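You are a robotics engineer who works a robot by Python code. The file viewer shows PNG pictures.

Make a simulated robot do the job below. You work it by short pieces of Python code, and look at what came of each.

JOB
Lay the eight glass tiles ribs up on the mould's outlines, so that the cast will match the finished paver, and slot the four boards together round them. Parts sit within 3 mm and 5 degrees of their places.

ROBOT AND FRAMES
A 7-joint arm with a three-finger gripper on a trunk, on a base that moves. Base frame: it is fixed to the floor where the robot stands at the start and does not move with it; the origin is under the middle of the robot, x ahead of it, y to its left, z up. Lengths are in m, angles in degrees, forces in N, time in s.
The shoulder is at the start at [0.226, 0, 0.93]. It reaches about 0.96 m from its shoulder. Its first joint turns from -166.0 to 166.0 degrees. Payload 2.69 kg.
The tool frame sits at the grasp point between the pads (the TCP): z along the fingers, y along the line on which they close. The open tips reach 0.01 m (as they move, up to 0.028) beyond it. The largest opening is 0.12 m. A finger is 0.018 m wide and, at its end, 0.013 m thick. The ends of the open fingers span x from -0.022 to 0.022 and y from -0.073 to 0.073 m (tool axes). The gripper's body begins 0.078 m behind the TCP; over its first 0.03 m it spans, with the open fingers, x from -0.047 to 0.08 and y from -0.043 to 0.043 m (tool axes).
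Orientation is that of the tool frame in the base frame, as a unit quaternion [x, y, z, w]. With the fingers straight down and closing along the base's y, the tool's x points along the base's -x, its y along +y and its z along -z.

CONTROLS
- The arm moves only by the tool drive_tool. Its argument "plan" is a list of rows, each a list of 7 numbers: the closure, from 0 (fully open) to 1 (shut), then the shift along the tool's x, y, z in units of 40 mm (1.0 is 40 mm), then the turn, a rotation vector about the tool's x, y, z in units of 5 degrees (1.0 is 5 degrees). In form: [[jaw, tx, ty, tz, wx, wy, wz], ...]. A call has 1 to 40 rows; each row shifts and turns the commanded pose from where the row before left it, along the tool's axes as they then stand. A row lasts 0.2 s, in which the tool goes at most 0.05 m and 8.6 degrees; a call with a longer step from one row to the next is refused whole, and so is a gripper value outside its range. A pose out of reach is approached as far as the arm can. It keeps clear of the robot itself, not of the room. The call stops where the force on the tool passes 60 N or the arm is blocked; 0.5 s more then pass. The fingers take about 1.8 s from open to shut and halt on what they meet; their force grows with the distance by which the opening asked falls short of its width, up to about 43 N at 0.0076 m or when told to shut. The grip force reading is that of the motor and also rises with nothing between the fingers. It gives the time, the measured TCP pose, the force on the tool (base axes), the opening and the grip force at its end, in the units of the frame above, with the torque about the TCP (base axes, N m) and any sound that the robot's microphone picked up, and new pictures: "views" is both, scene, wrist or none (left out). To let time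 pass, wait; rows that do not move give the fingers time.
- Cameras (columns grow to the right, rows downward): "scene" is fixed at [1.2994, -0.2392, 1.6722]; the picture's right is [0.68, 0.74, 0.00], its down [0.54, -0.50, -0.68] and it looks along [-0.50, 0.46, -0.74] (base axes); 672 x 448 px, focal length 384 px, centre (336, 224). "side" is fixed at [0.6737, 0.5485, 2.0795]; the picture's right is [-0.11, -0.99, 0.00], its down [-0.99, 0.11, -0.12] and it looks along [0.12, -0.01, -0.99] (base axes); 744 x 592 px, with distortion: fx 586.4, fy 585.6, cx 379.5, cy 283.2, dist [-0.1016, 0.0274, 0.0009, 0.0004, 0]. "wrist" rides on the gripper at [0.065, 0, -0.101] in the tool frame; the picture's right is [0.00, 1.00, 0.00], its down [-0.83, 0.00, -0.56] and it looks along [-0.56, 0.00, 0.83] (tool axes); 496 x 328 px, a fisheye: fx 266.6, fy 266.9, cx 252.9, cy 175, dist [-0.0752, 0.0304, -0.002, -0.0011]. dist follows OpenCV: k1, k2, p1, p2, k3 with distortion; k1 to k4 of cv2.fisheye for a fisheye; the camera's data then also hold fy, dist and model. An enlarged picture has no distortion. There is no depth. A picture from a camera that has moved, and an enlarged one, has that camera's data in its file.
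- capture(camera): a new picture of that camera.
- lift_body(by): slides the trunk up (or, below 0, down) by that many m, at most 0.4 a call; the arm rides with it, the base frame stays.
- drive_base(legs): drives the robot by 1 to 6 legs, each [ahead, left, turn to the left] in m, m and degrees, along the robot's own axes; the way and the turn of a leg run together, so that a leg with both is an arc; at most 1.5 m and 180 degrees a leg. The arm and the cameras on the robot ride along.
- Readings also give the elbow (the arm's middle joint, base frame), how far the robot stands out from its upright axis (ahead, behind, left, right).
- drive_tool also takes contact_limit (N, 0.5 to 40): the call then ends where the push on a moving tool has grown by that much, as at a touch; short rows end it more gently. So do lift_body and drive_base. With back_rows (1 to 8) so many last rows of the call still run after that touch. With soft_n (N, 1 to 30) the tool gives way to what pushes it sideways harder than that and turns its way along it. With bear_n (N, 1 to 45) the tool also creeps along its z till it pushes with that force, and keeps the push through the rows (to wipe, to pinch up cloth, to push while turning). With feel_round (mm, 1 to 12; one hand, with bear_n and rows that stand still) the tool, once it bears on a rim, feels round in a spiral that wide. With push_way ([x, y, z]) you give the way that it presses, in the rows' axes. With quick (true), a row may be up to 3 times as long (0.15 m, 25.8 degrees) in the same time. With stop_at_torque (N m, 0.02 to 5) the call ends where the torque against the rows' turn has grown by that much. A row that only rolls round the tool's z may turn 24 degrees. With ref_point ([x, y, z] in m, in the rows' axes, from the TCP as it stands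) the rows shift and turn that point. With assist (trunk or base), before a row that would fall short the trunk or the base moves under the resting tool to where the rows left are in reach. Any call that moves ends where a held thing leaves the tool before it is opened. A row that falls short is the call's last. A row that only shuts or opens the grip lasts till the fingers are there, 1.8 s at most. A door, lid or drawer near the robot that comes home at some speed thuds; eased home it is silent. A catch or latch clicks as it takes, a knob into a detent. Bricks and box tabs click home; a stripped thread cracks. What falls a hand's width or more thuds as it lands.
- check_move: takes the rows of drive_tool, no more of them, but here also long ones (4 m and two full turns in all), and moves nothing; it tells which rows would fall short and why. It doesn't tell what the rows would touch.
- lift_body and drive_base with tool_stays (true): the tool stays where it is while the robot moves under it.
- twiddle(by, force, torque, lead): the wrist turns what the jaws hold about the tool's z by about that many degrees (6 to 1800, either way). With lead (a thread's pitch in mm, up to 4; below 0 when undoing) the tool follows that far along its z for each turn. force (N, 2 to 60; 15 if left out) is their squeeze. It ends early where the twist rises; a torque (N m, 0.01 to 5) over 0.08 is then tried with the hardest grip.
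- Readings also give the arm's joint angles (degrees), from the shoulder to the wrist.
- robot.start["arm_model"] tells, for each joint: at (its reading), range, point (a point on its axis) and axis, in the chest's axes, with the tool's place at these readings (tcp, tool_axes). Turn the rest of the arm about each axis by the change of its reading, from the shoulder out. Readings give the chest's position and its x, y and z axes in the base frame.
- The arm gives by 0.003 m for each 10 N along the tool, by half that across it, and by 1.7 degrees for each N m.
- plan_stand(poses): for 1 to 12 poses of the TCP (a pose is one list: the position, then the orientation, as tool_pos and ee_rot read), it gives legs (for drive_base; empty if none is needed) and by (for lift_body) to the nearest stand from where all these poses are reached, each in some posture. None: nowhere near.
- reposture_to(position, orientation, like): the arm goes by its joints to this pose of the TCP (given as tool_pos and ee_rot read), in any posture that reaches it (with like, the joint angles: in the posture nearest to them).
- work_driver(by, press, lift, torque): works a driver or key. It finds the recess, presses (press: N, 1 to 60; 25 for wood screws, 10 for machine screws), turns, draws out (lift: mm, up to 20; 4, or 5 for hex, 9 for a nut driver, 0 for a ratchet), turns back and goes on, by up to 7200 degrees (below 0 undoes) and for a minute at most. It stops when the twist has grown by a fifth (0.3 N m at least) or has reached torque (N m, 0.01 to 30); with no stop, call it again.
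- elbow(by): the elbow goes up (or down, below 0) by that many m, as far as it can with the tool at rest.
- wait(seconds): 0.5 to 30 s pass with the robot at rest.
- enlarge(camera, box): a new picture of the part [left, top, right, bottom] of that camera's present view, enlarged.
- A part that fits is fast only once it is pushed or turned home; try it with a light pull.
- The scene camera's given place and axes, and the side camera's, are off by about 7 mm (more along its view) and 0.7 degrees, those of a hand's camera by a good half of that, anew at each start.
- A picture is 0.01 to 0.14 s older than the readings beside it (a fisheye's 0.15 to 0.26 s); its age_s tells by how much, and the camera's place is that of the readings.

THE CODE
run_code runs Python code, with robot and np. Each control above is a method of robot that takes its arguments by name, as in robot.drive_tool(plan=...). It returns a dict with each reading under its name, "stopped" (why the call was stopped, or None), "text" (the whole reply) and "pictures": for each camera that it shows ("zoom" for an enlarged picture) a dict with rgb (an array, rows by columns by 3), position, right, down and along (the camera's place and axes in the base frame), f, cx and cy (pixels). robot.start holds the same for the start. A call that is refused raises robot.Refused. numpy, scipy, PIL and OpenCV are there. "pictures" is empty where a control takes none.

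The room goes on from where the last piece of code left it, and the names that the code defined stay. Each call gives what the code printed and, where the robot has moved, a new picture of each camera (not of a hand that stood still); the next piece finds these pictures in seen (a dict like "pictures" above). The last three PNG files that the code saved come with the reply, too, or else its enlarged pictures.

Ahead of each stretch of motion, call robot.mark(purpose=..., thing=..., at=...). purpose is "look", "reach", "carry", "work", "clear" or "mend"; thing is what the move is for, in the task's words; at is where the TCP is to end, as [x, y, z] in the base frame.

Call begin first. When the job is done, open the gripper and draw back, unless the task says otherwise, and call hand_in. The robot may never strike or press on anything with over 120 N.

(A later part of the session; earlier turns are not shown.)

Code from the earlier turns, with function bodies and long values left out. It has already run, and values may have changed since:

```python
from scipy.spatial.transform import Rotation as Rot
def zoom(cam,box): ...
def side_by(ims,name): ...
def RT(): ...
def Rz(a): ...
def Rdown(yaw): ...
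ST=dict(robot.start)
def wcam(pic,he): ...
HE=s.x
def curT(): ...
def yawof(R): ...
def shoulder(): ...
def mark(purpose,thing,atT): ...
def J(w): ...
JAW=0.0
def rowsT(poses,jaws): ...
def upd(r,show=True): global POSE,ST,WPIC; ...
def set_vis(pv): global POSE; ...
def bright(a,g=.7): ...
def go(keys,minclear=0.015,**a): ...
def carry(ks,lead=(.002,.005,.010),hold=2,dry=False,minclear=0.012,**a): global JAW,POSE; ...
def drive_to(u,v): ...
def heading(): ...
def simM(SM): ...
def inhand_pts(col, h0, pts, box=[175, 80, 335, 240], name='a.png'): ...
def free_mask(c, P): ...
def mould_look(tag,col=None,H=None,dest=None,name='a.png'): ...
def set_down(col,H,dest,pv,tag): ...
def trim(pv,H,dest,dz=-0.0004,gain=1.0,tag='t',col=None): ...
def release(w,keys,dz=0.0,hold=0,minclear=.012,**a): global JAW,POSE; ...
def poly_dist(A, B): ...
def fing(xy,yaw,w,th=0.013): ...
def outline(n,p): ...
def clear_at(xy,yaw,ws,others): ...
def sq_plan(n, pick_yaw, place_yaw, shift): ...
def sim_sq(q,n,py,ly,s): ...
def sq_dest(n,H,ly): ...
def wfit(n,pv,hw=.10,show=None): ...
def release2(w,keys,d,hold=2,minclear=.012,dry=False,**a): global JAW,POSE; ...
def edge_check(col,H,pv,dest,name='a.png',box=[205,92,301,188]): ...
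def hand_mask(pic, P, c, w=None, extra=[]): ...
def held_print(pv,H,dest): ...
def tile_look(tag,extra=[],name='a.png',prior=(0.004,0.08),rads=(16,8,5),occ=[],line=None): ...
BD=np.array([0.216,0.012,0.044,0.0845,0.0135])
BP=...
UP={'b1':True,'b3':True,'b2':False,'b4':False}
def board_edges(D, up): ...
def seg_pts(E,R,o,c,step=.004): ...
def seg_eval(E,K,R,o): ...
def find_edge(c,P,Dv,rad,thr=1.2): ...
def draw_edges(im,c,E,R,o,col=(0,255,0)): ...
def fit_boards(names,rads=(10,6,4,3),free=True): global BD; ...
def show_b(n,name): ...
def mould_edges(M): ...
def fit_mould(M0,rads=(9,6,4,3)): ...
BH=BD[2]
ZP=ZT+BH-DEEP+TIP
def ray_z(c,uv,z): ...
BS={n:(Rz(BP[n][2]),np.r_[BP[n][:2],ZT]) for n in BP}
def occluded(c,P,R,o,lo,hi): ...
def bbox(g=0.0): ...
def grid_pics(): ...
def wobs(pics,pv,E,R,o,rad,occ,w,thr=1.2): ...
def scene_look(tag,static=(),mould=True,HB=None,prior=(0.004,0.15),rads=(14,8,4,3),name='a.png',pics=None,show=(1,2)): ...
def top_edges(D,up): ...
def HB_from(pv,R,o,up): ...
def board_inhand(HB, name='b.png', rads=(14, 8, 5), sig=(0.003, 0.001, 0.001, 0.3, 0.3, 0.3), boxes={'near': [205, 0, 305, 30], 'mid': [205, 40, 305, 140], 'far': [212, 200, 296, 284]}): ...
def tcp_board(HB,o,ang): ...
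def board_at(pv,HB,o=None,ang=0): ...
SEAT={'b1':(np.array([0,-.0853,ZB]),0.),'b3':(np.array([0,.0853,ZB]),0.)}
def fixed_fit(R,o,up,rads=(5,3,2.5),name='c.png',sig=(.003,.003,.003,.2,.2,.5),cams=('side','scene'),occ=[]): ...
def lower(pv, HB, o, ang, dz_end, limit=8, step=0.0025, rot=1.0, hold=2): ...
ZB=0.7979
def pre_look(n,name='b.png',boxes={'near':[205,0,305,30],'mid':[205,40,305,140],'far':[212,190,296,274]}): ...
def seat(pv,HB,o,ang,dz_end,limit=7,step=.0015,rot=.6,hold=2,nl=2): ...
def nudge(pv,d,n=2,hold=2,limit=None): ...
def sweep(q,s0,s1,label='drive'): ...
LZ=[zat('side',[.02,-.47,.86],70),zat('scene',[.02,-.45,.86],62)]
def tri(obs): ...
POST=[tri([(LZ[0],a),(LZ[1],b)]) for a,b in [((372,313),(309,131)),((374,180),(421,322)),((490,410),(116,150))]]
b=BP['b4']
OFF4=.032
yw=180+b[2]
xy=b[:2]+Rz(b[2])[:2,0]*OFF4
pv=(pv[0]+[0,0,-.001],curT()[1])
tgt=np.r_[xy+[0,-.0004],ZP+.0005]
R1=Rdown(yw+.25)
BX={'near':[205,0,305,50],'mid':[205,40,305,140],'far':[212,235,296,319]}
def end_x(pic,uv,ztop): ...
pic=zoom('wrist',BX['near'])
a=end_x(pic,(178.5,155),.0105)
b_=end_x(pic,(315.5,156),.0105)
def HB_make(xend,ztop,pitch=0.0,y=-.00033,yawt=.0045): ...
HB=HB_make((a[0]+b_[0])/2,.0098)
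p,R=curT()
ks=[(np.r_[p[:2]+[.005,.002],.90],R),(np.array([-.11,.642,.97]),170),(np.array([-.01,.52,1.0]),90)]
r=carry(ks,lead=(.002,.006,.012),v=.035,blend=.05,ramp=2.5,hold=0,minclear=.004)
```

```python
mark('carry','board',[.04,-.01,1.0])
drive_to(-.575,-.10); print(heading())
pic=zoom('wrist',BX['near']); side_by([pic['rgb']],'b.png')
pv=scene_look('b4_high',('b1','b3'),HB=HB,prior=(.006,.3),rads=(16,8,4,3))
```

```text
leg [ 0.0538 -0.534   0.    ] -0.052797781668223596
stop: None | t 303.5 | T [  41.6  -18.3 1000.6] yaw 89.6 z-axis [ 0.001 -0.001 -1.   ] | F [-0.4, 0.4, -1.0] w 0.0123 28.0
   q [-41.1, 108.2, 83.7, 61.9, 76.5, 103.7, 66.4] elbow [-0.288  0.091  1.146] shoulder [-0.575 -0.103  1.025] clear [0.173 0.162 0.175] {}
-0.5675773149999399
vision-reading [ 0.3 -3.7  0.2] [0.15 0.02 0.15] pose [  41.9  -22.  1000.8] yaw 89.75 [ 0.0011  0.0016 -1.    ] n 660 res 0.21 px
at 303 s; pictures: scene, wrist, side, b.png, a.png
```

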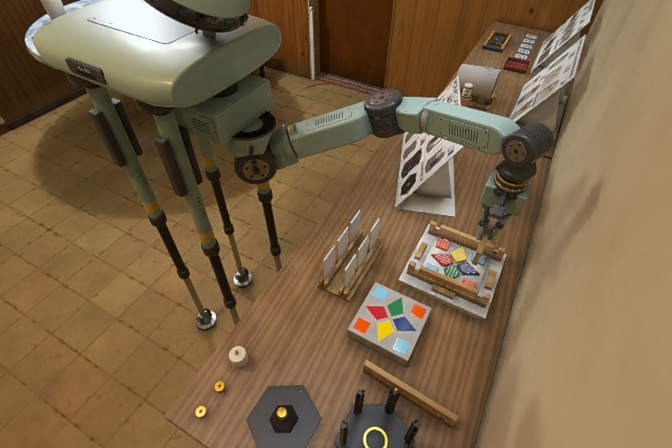

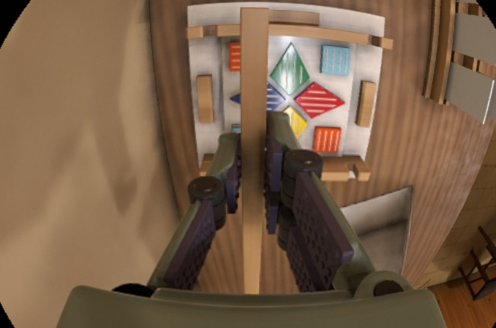

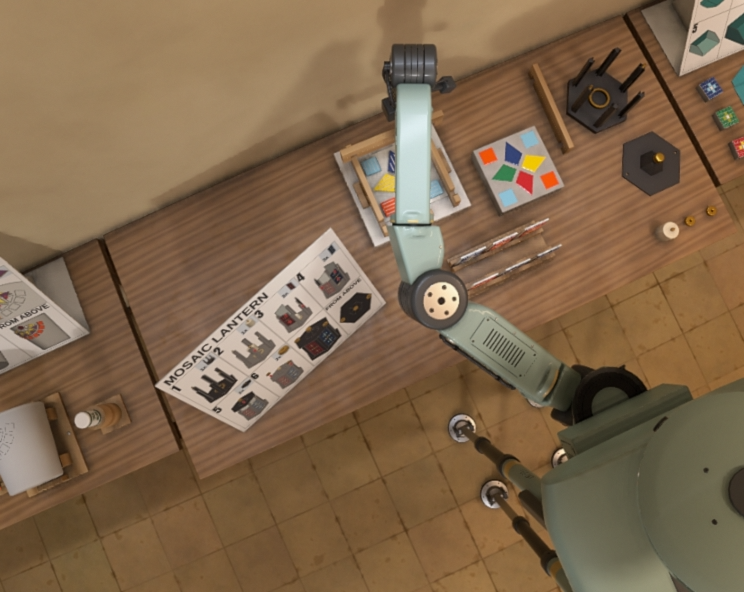

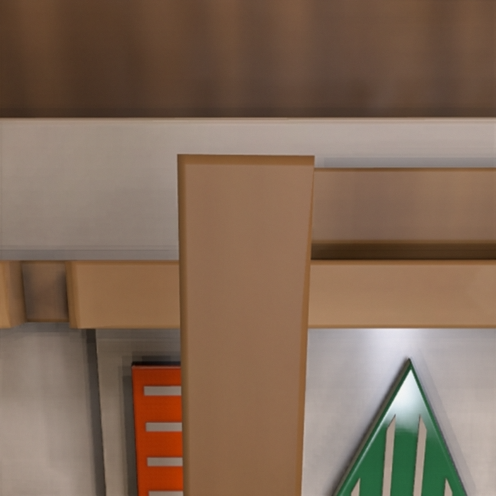

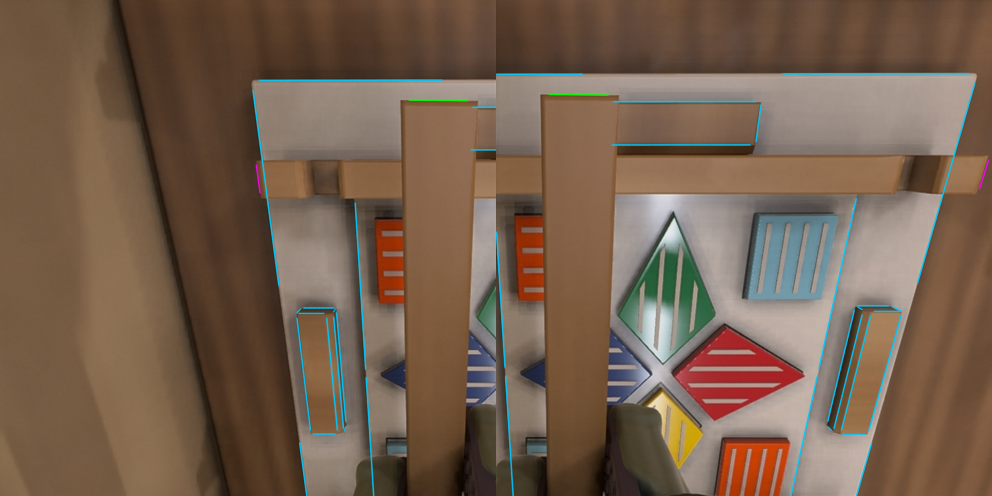

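```python
board_at(pv,HB); occB=[(*BS[n],*bbox(.001)) for n in ('b1','b3')]
SEAT['b4']=(np.array([.0851,-.00015,ZB]),-90+.2)
set_vis(pv); p,R=curT(); pt,Rt=tcp_board(HB,*SEAT['b4']); print(pt,yawof(Rt))
mark('carry','board',pt)
r=go([(pt+[0,0,.085],Rt),(pt+[0,0,.053],Rt)],v=.02,blend=.03,ramp=2,hold=3,minclear=.01)
pv=scene_look('b4_m',('b1','b3'),HB=HB); fixed_fit(*board_at(pv,HB),False,sig=(.003,.003,.003,.3,.03,.5),occ=occB)
```

```text
board bottom centre [ 42.4   9.  945.8] angle -90.51 up [-0.0011 -0.0016  1.    ] end heights over seat [148.1, 147.7]
[ 0.085  -0.0311  0.8529] 90.45783100780888
stop: None | t 305.7 | T [ 84.3 -29.5 906.3] yaw 90.0 z-axis [ 0.    -0.004 -1.   ] | F [0.7, 0.3, -0.7] w 0.0123 28.2
   q [-35.1, 100.8, 89.0, 55.2, 81.4, 96.8, 68.8] elbow [-0.263  0.068  1.094] shoulder [-0.575 -0.104  1.025] clear [0.14  0.132 0.205] {}
   11 rows, err [-0.7  1.7  0.3] [-0.22 -0.02 -0.43] mean F [0.15, -0.13, -0.43]
vision-reading [ 0.7 -1.7  1. ] [0.12 0.05 0.15] pose [ 85.  -31.2 907.2] yaw 90.18 [-0.0005 -0.0018 -1.    ] n 388 res 0.30 px
board bottom centre [ 85.2  -0.3 852.2] angle -90.08 up [0.0005 0.0018 1.    ] end heights over seat [54.1, 54.5]
fixed cams: bottom centre [ 84.3  -0.5 851.3] angle -89.95 up [0.0005 0.0008 1.    ] n [44, 25] res 0.30
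at 306 s; pictures: scene, wrist, side, a.png, c.png
```

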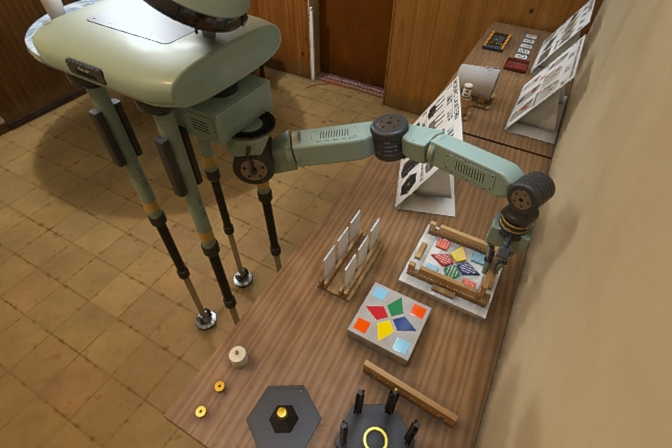

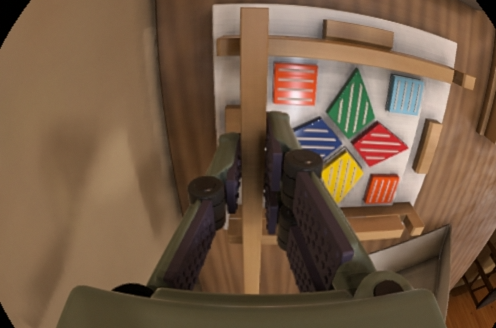

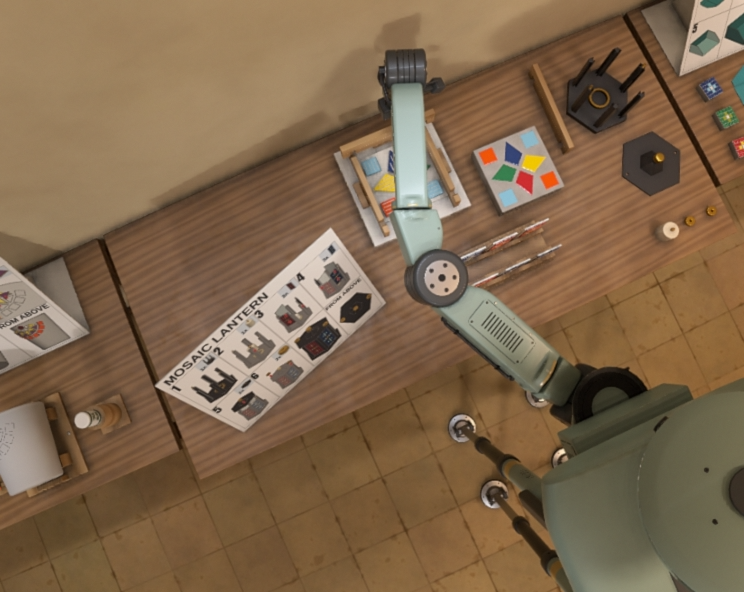

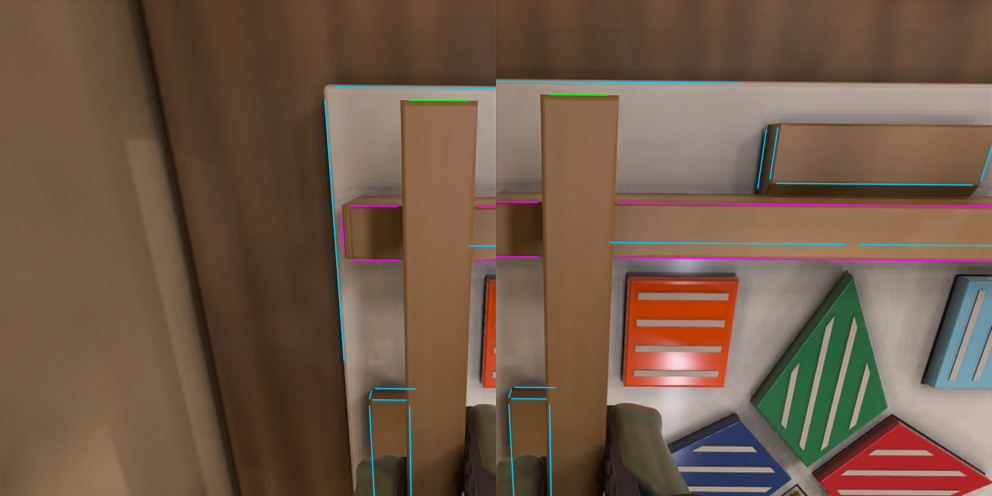

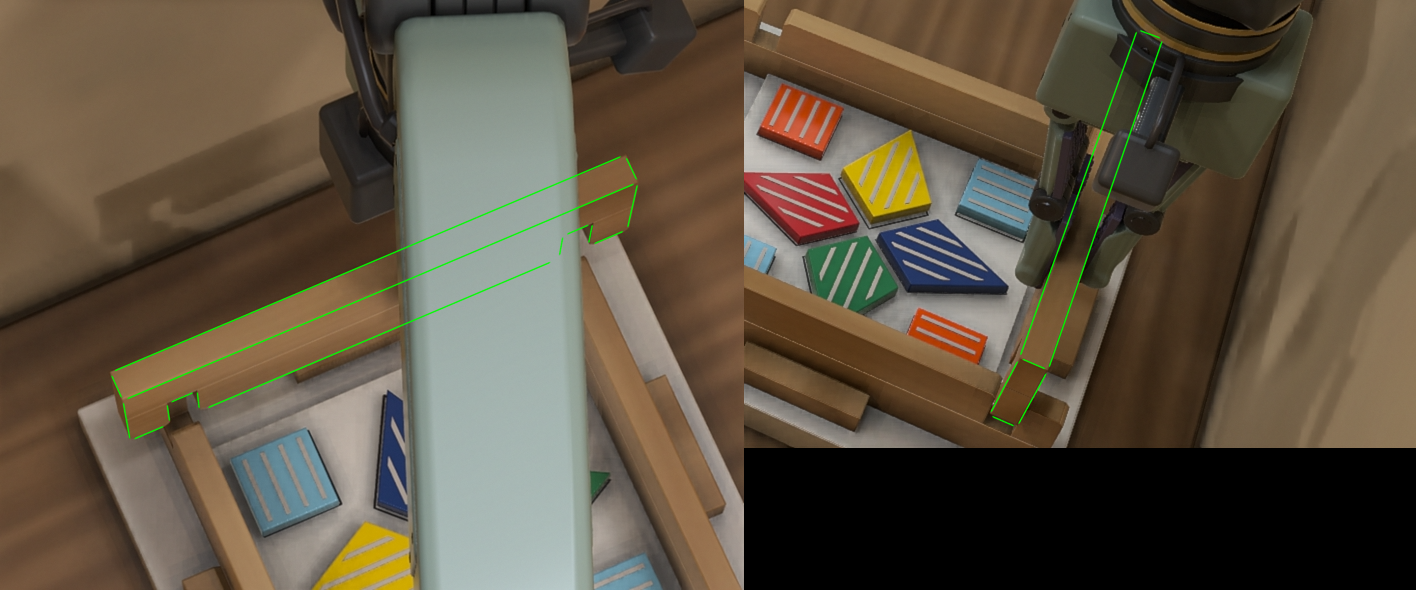

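```python
HB=HB_make(.0772,.0101,y=-.00015)
def down(pv,dist,d=(0,0),limit=8,step=.004,hold=2,dyaw=0):
    set_vis(pv); p,R=curT(); n=int(np.ceil(dist/step))
    poses=[(p+np.r_[np.array(d)*min(1,k/2),-dist*k/n],Rz(dyaw*min(1,k/2))@R) for k in range(1,n+1)]
    r=robot.drive_tool(plan=rowsT(poses,[JAW]*n)+[[JAW,0,0,0,0,0,0]]*hold,contact_limit=limit); upd(r); F=r.get('mean force') or r['contact_force']
    print('   F (u,v,z)',np.round(RT().T@np.array(F),1),'torque',np.round(RT().T@np.array(r.get('ft_torque')),2)); return r
mark('carry','board',pt)
r=down(pv,.027,d=(.0002,0))
pv=scene_look('b4_m2',('b1','b3'),HB=HB,name=None); fixed_fit(*board_at(pv,HB),False,sig=(.003,.003,.003,.3,.03,.5),occ=occB)
```

```text
stop: None | t 307.7 | T [ 84.3 -29.  879.1] yaw 90.0 z-axis [-0.001 -0.004 -1.   ] | F [0.8, -0.4, -0.9] w 0.0123 28.6
   q [-35.9, 98.8, 90.0, 57.0, 82.4, 94.7, 68.1] elbow [-0.265  0.076  1.081] shoulder [-0.575 -0.104  1.025] clear [0.131 0.121 0.205] {}
   F (u,v,z) [-0.2 -0.4 -0.6] torque [ 0.01 -0.    0.  ]
vision-reading [-0.8 -1.9  0. ] [0.16 0.08 0.21] pose [ 83.5 -30.9 879.1] yaw 90.24 [-0.0029 -0.0012 -1.    ] n 355 res 0.37 px
board bottom centre [ 83.4  -0.  823.7] angle -90.02 up [0.0029 0.0012 1.    ] end heights over seat [25.7, 26.0]
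fixed cams: bottom centre [ 83.3   0.5 824.2] angle -89.99 up [0.003  0.0012 1.    ] n [53, 23] res 0.42
at 308 s; pictures: scene, wrist, side, c.png
```

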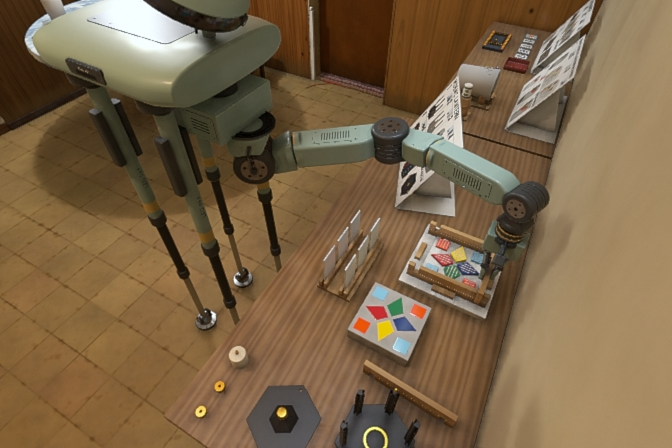

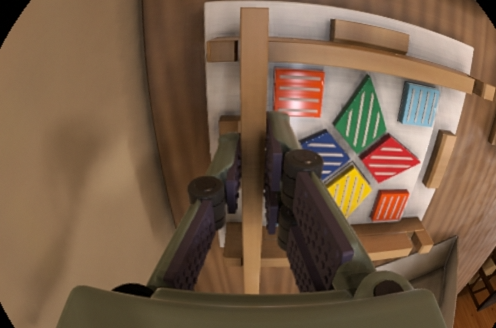

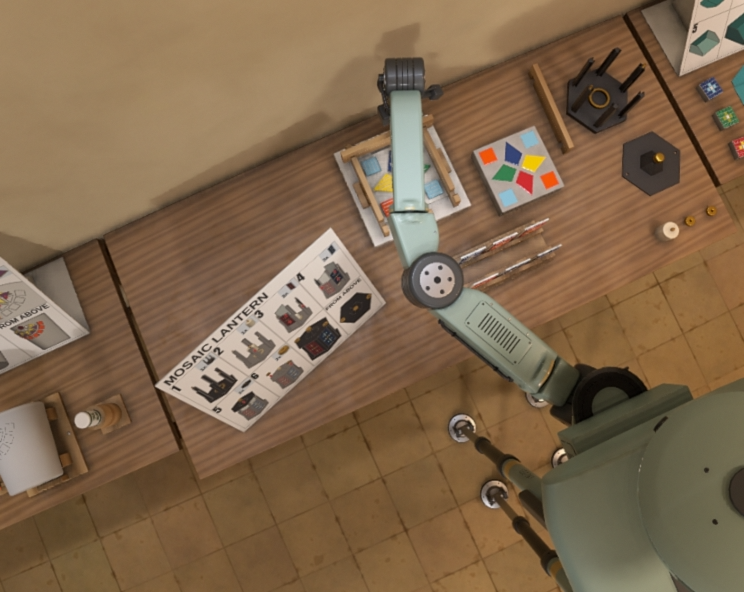

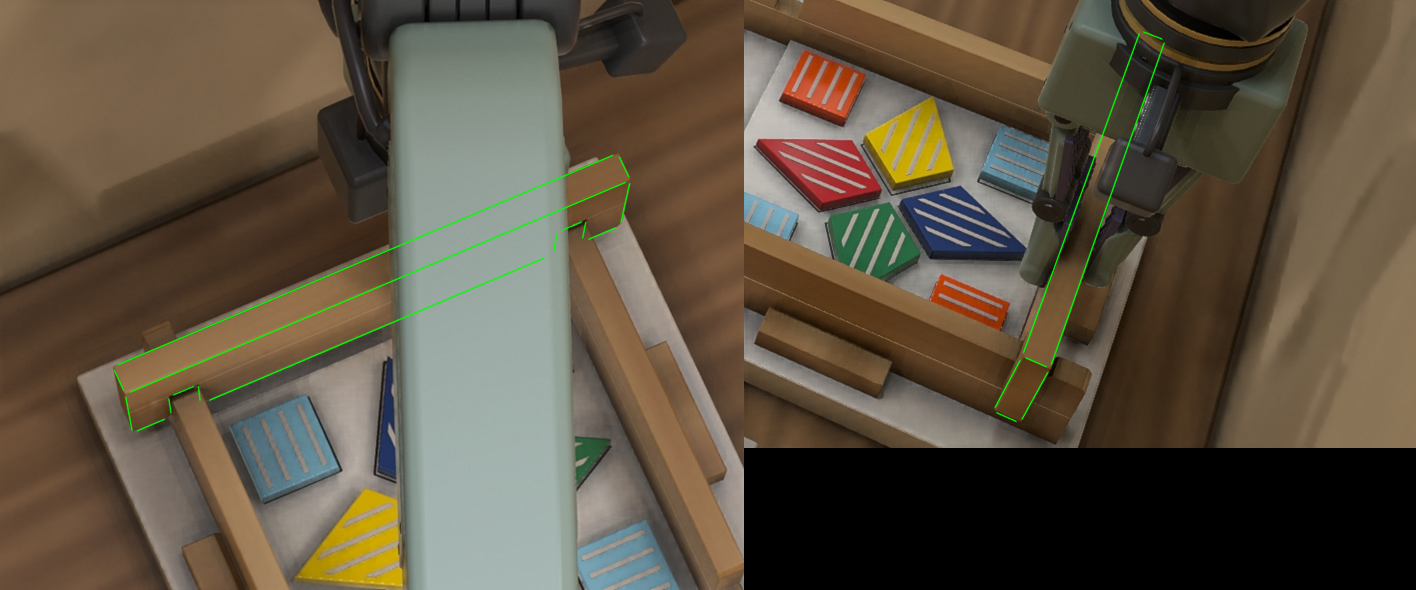

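```python
set_vis(pv); p,R=curT(); d=np.array([.0014,-.0002,0])
poses=[(p+d*.6,R),(p+d-[0,0,.0007],R)]+[(p+d-[0,0,z],R) for z in (.0025,.0045,.007,.010,.013,.016,.018)]
r=robot.drive_tool(plan=rowsT(poses,[JAW]*len(poses))+[[JAW,0,0,0,0,0,0]]*2,contact_limit=8); upd(r); print(np.round(RT().T@np.array(r.get('mean force') or r['contact_force']),1),np.round(RT().T@np.array(r['ft_torque']),2))
pv=scene_look('b4_m3',(),HB=HB,name=None); fixed_fit(*board_at(pv,HB),False,sig=(.003,.003,.003,.3,.03,.5),occ=occB)
```

```text
stop: None | t 310.1 | T [ 86.9 -29.6 863. ] yaw 90.1 z-axis [-0.002 -0.002 -1.   ] | F [-1.9, -0.1, 3.7] w 0.0123 28.4
   q [-35.4, 97.5, 90.8, 56.5, 83.1, 93.6, 68.1] elbow [-0.258  0.074  1.074] shoulder [-0.575 -0.103  1.026] clear [0.124 0.118 0.209] {}
[-2.   0.2  3.3] [0.19 0.08 0.09]
vision-reading [-0.2 -2.   0.1] [0.17 0.07 0.24] pose [ 86.7 -31.6 863.1] yaw 90.36 [-0.0029  0.001  -1.    ] n 235 res 0.35 px
board bottom centre [ 86.4  -0.5 807.8] angle -89.89 up [ 0.0029 -0.001   1.    ] end heights over seat [10.0, 9.8]
fixed cams: bottom centre [ 86.1   0.2 808.8] angle -89.65 up [ 0.0029 -0.0119  0.9999] n [31, 24] res 0.38
at 310 s; pictures: scene, wrist, side, c.png
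```

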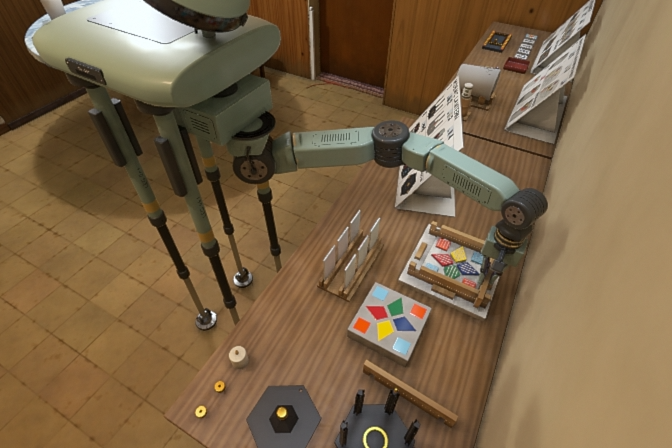

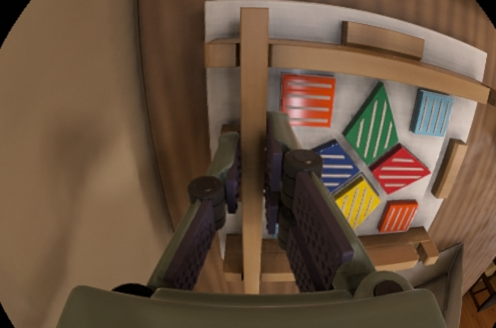

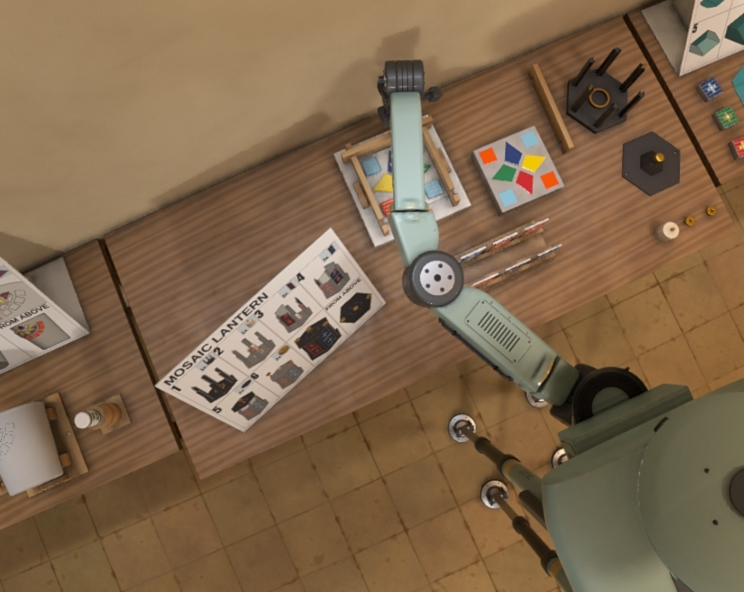

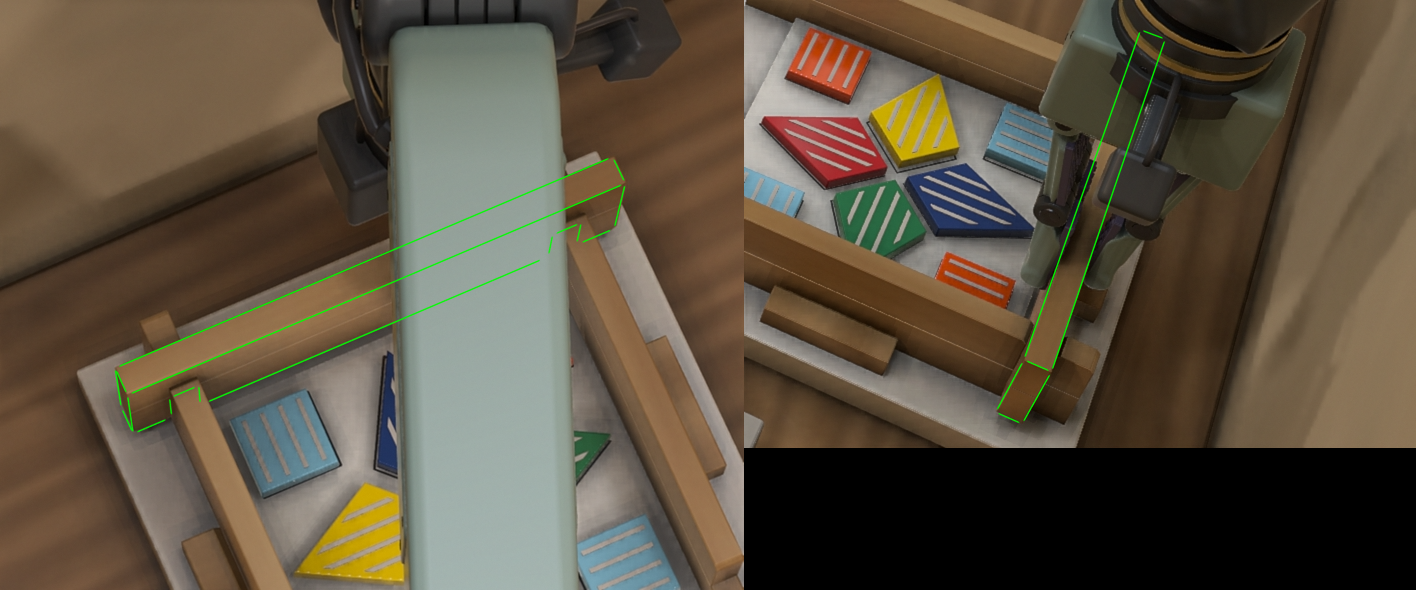

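```python
set_vis(pv); p,R=curT(); d=np.array([-.0009,0,0])
poses=[(p+d*.6,R),(p+d,R)]+[(p+d-[0,0,z],R) for z in (.0012,.003,.005,.007,.0085,.0095)]
r=robot.drive_tool(plan=rowsT(poses,[JAW]*len(poses))+[[JAW,0,0,0,0,0,0]]*2,contact_limit=9); upd(r); print(np.round(RT().T@np.array(r.get('mean force') or r['contact_force']),1),np.round(RT().T@np.array(r['ft_torque']),2))
pv=scene_look('b4_m4',(),HB=HB,name=None); fixed_fit(*board_at(pv,HB),False,sig=(.003,.003,.003,.3,.03,.5),occ=occB)
```

```text
stop: None | t 312.3 | T [ 85.2 -29.7 852.8] yaw 90.0 z-axis [-0.002 -0.004 -1.   ] | F [0.4, -0.1, 0.7] w 0.0123 28.5
   q [-36.0, 96.8, 91.1, 57.7, 83.4, 92.7, 67.7] elbow [-0.264  0.075  1.065] shoulder [-0.575 -0.104  1.025] clear [0.124 0.116 0.209] {}
[-0.2 -0.   0.9] [0.07 0.02 0.06]
vision-reading [ 0.  -1.7 -0. ] [0.19 0.09 0.3 ] pose [ 85.2 -31.4 852.8] yaw 90.32 [-0.0031 -0.0005 -1.    ] n 238 res 0.37 px
board bottom centre [ 85.   -0.4 797.4] angle -89.94 up [0.0031 0.0005 1.    ] end heights over seat [-0.5, -0.4]
fixed cams: bottom centre [ 85.   -0.5 797.3] angle -89.89 up [0.0031 0.0001 1.    ] n [20, 17] res 0.21
at 312 s; pictures: scene, wrist, side, c.png
```

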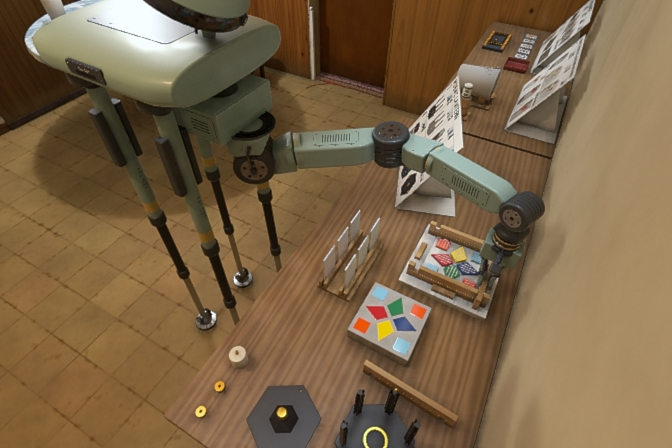

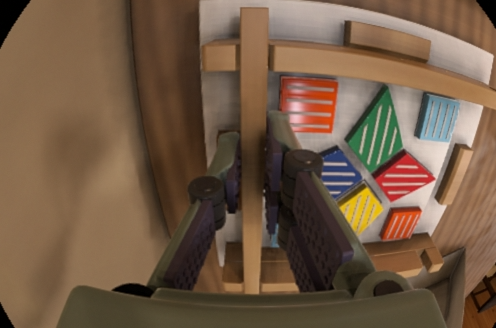

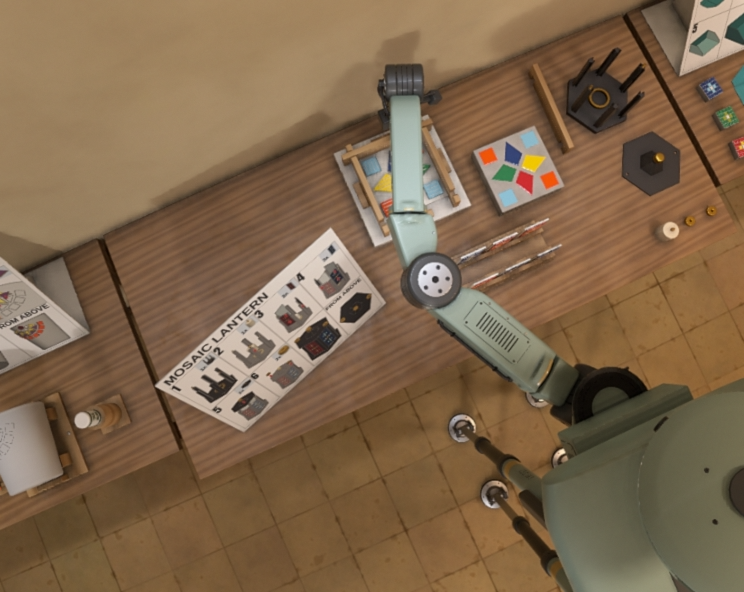

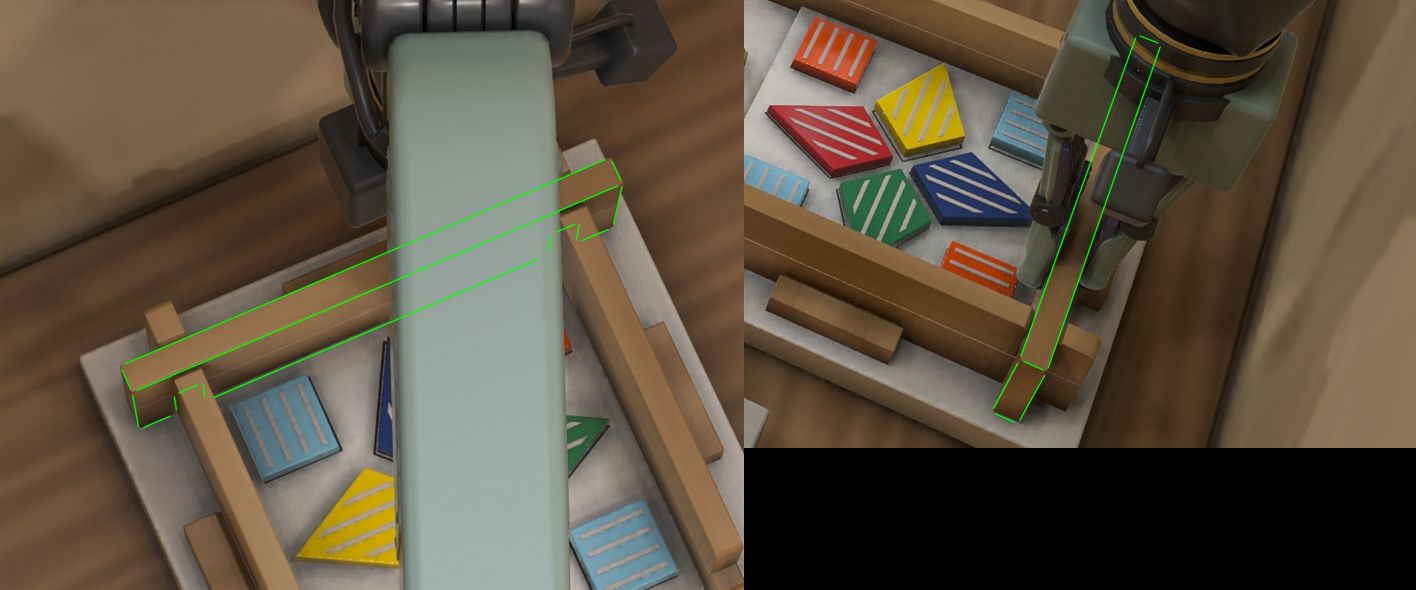

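```python
BS['b4']=(Rz(-89.9),np.array([.085,-.0004,ZB])); set_vis(pv); p,R=curT()
b=BP['b2']; OFF2=.035; yw=180+b[2]; xy=b[:2]+Rz(b[2])[:2,0]*OFF2; tgt=np.r_[xy,ZP+.034]
print([np.round(Rdown(yw).T@(P-np.r_[xy,ZP])*1000) for P in POST])
keys=[(p+[0,0,.035],R,J(.022)),(np.r_[.062,-.075,.92],98,J(.026)),(np.r_[.046,-.35,.92],172),(np.r_[xy,.895],yw),(tgt,yw)]
mark('reach','board',tgt)
r=release2(.022,keys,[0,0,-0.0003],v=.035,blend=.03,hold=3)
if r:
    pv=pre_look('b2',boxes={'near':[205,0,305,60],'mid':[205,40,305,140],'far':[212,200,296,284]})
    for n in ('b4','b3','b1'):
        BS[n]=fixed_fit(*BS[n],UP[n],name='c.png' if n=='b4' else None,sig=(.003,.003,.003,.1,.1,.5),occ=[(*BS[m],*bbox(.001)) for m in ('b1','b3','b4') if m!=n])
```

```text
[array([-53.,  53., -87.]), array([  7.,  83., -75.]), array([-107.,   91.,  -74.])]
23 rows; card [126. 119. 209.] end q [  1. 100.  97.  46.  78.  92. -44.] margins [128.  20.  50.  44.  81.  18. 105.]
stop: None | t 317.4 | T [  48.6 -387.3  867. ] yaw 176.5 z-axis [ 0.006 -0.002 -1.   ] | F [-0.5, -0.9, -0.3] w 0.0256 0.2
   q [-0.4, 100.1, 96.8, 48.5, 78.1, 91.3, -44.7] elbow [-0.218 -0.141  1.084] shoulder [-0.575 -0.104  1.025] clear [0.284 0.294 0.514] {}
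   err [-2.6  0.8  0.4]
in hand: change [-1.48 -0.9   0.41] [-0.   -0.03  0.22] top centre [-34.05  -0.36  43.99] x axis [1.     0.0042 0.0065] z axis [ 0.0065  0.0017 -1.    ] n 80 res 0.99
vision-reading [ 1.4 -0.9  0.4] pose [  50.  -388.2  867.4] yaw 176.73 [ 0.0064 -0.0021 -1.    ]
fixed cams: bottom centre [ 85.1  -0.5 797.9] angle -89.93 up [-0.0001 -0.0006  1.    ] n [49, 42] res 0.12
fixed cams: bottom centre [  0.6  84.5 797.9] angle -0.13 up [-0.0002  0.      1.    ] n [81, 71] res 0.27
fixed cams: bottom centre [  0.3 -84.9 797.9] angle -0.31 up [-0.0004  0.0002  1.    ] n [82, 24] res 0.34
at 317 s; pictures: scene, wrist, side, b.png, c.png
```

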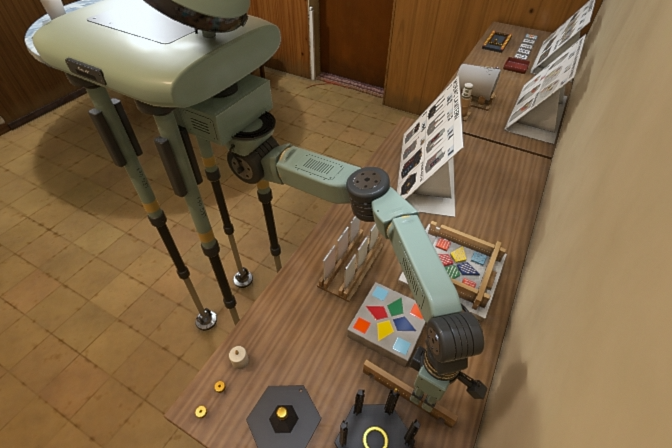

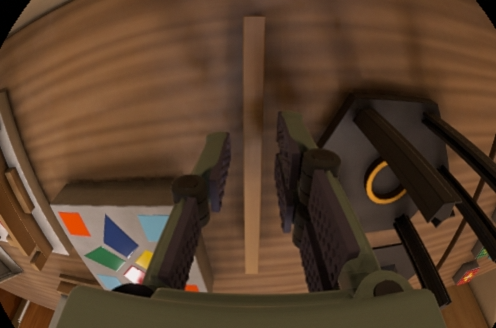

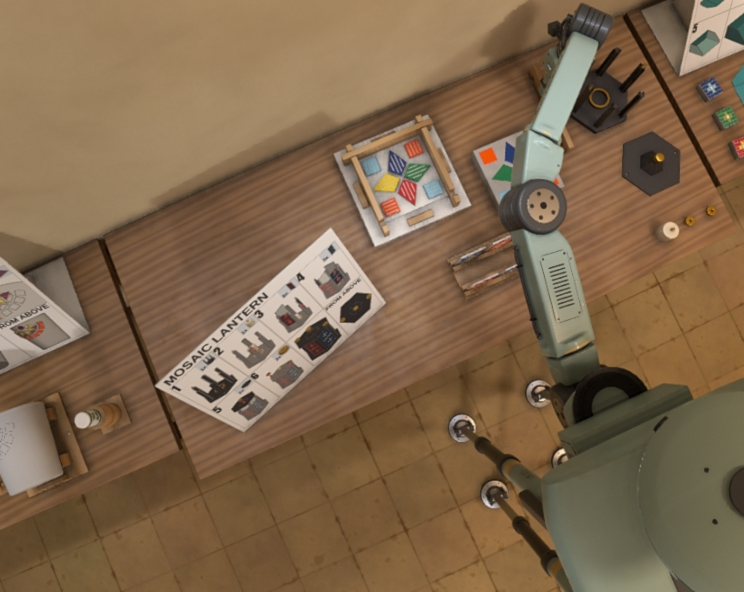

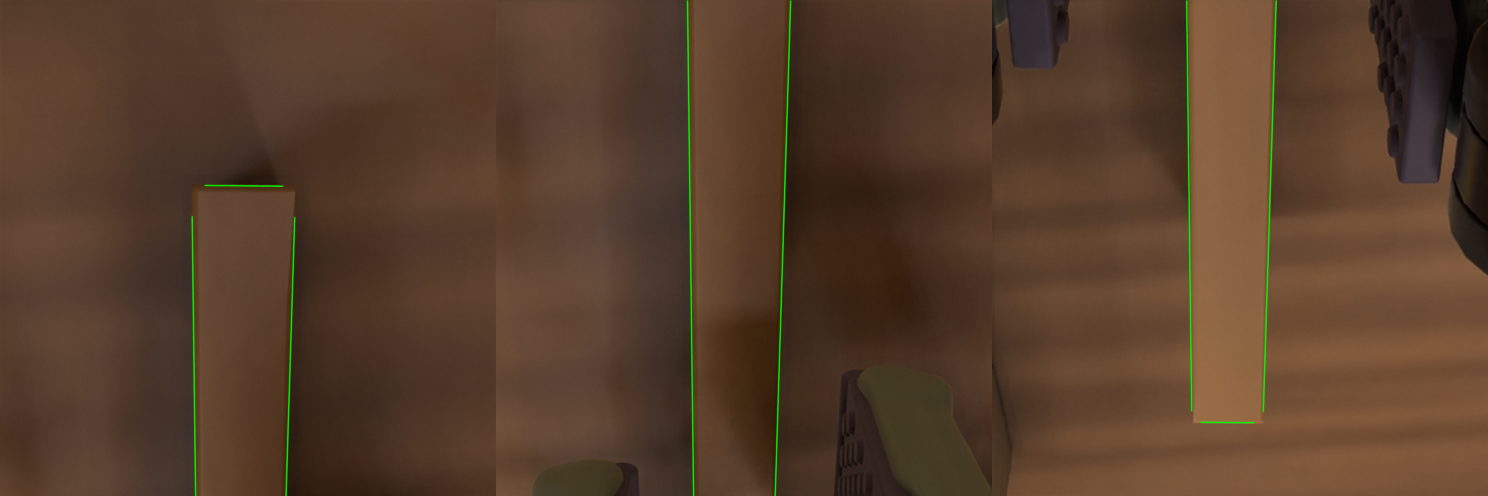

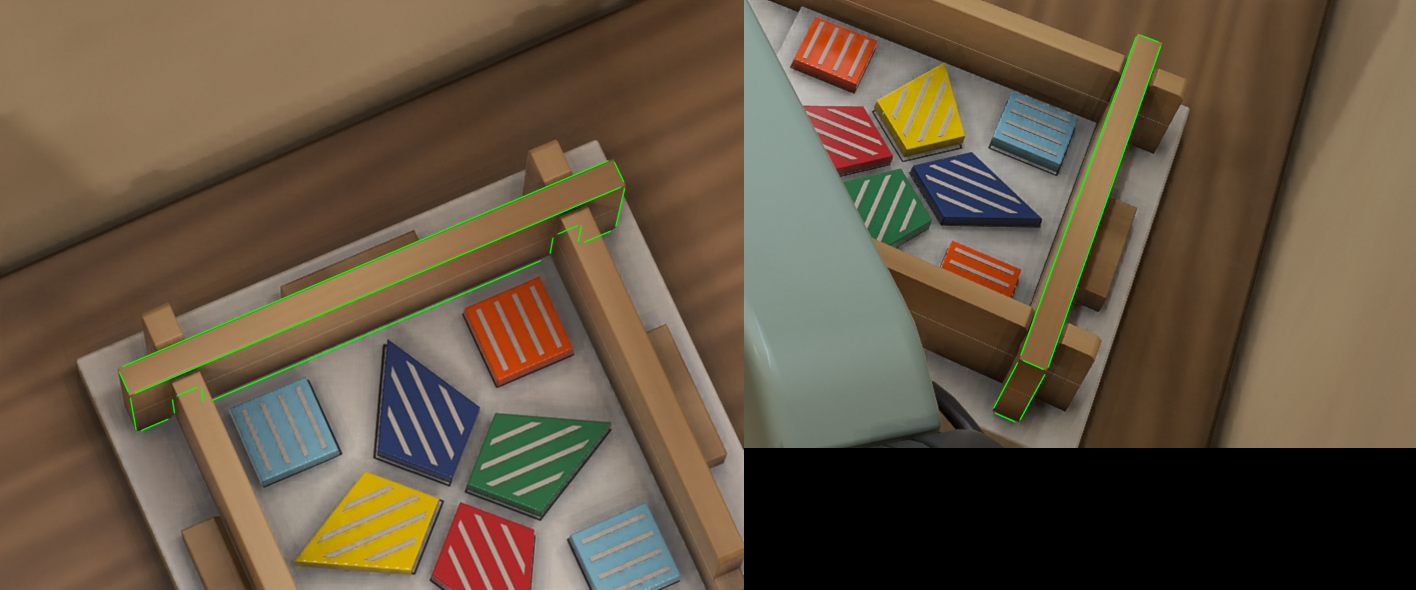

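```python
set_vis(pv); p,R=curT(); tgt=np.r_[p[:2],ZP+.0008]
mark('reach','board',tgt)
r=go([(tgt,R)],v=.006,ramp=1.5,blend=.005,hold=1,minclear=.005,kw={'contact_limit':5})
if not r['stopped']:
    JAW=J(.004); r=robot.drive_tool(plan=[[JAW,0,0,0,0,0,0]]*3); upd(r)
    pic=zoom('wrist',BX['near']); side_by([pic['rgb'],bright(pic['rgb']) if 'bright' in globals() else pic['rgb']],'b.png')
```

```text
stop: None | t 319.4 | T [  50.1 -386.   833.9] yaw 176.5 z-axis [ 0.005 -0.002 -1.   ] | F [0.2, 0.2, 0.5] w 0.0256 0.1
   q [-1.0, 97.7, 97.9, 49.8, 79.2, 88.7, -45.1] elbow [-0.216 -0.138  1.069] shoulder [-0.575 -0.104  1.025] clear [0.276 0.286 0.513] {}
   9 rows, err [0.  2.2 0.4] [-0.02  0.07 -0.27] mean F None
stop: None | t 320.8 | T [  50.  -386.1  833.7] yaw 176.5 z-axis [ 0.005 -0.002 -1.   ] | F [0.7, 0.2, -0.4] w 0.0117 33.0
   q [-1.0, 97.7, 97.9, 49.8, 79.2, 88.7, -45.1] elbow [-0.216 -0.138  1.069] shoulder [-0.575 -0.104  1.025] clear [0.276 0.286 0.513] {}
at 321 s; pictures: scene, wrist, side, b.png
```

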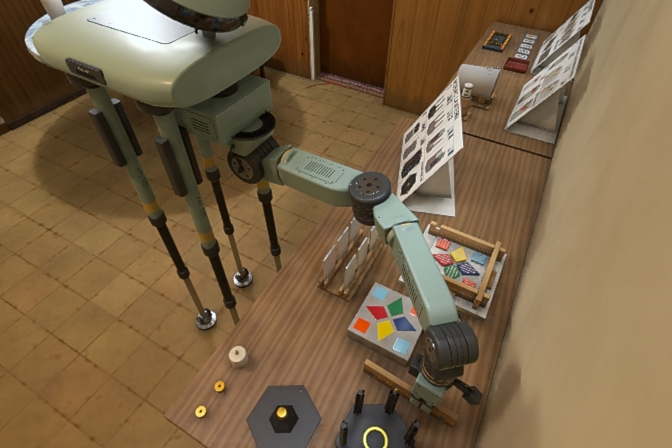

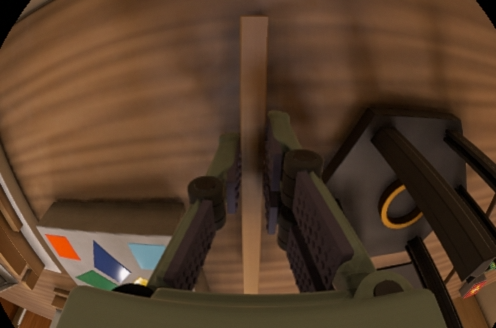

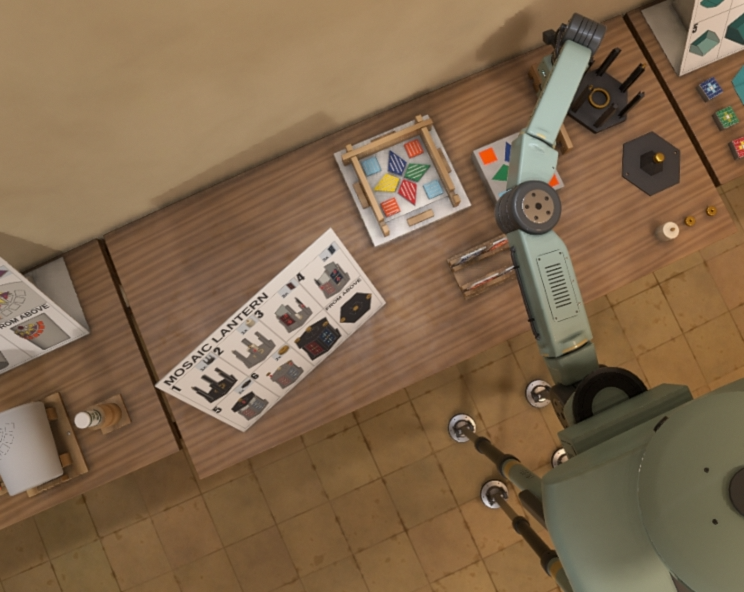

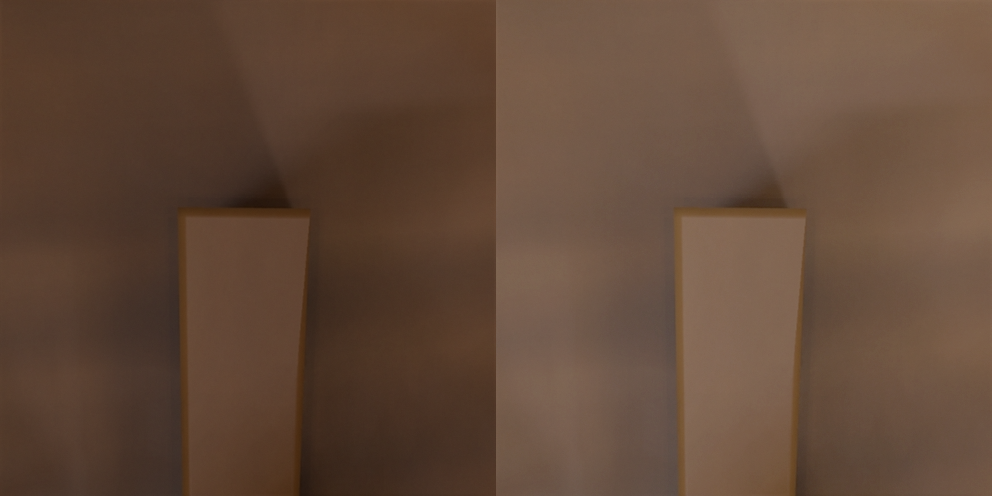

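```python
a=end_x(pic,(178.5,208.5),.0121); b_=end_x(pic,(311,209),.0121); print(a,b_,b_[1]-a[1])
HB=HB_make((a[0]+b_[0])/2,.0108,pitch=.0055,y=-.0002); print(HB)
B0=BS['b2']; BS['b2']=None
set_vis((np.r_[tgt[:2]+[.0007,.001],tgt[2]],curT()[1])); p,R=curT()
SEAT['b2']=(np.array([-.0846,.0001,ZB]),-90.05); pt,Rt=tcp_board(HB,*SEAT['b2']); print(pt,yawof(Rt))
mark('carry','board',pt)
ks=[(np.r_[p[:2]+[.001,.008],.895],R),(np.array([.038,-.32,.93]),168),(np.array([-.072,-.075,.935]),94),(pt+[0,0,.072],Rt),(pt+[0,0,.054],Rt)]
r=carry(ks,lead=(.002,.006,.012),v=.035,blend=.04,ramp=2.5,hold=3)
if r:
    occB=[(*BS[n],*bbox(.001)) for n in ('b1','b3','b4')]
    pic=zoom('wrist',BX['near']); side_by([pic['rgb']],'b.png')
    pv=scene_look('b2_m',('b1','b3','b4'),HB=HB); fixed_fit(*board_at(pv,HB),False,sig=(.003,.003,.003,.3,.03,.5),occ=occB)
```

```text
[ 0.0734 -0.0058  0.0121] [0.0734 0.0063 0.0121] 0.012114223255977273
(array([[ 1.    ,  0.0045,  0.0055],
       [ 0.0045, -1.    ,  0.    ],
       [ 0.0055,  0.    , -1.    ]]), array([-0.035 , -0.0002,  0.056 ]), False)
[-0.0847 -0.0346  0.8541] 90.20782970792206
24 rows; card [158. 145. 139.] end q [-61.  99.  80. 102.  78.  97.  46.] margins [103.  18.  49.  45.  85.  17. 126.]
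stop: None | t 326.1 | T [-85.2 -33.6 908.3] yaw 90.5 z-axis [ 0.002 -0.005 -1.   ] | F [-0.4, -0.8, -0.7] w 0.0117 32.2
   q [-61.1, 99.7, 80.5, 102.4, 78.2, 96.8, 46.2] elbow [-0.371  0.187  1.094] shoulder [-0.575 -0.104  1.025] clear [0.184 0.147 0.138] {}
   err [-0.5  1.   0.2] [ 0.   -0.11  0.31]
vision-reading [-0.  -1.3 -0.1] [ 0.18 -0.09  0.1 ] pose [-85.2 -34.9 908.2] yaw 90.62 [ 0.0035 -0.0023 -1.    ] n 324 res 0.25 px
board bottom centre [-85.2  -0.  852.1] angle -89.64 up [-0.0035 -0.0032  1.    ] end heights over seat [54.6, 53.9]
fixed cams: bottom centre [-85.4   0.2 852.9] angle -89.43 up [-0.0033 -0.0023  1.    ] n [47, 40] res 0.44
at 326 s; pictures: scene, wrist, side, b.png, a.png, c.png
```

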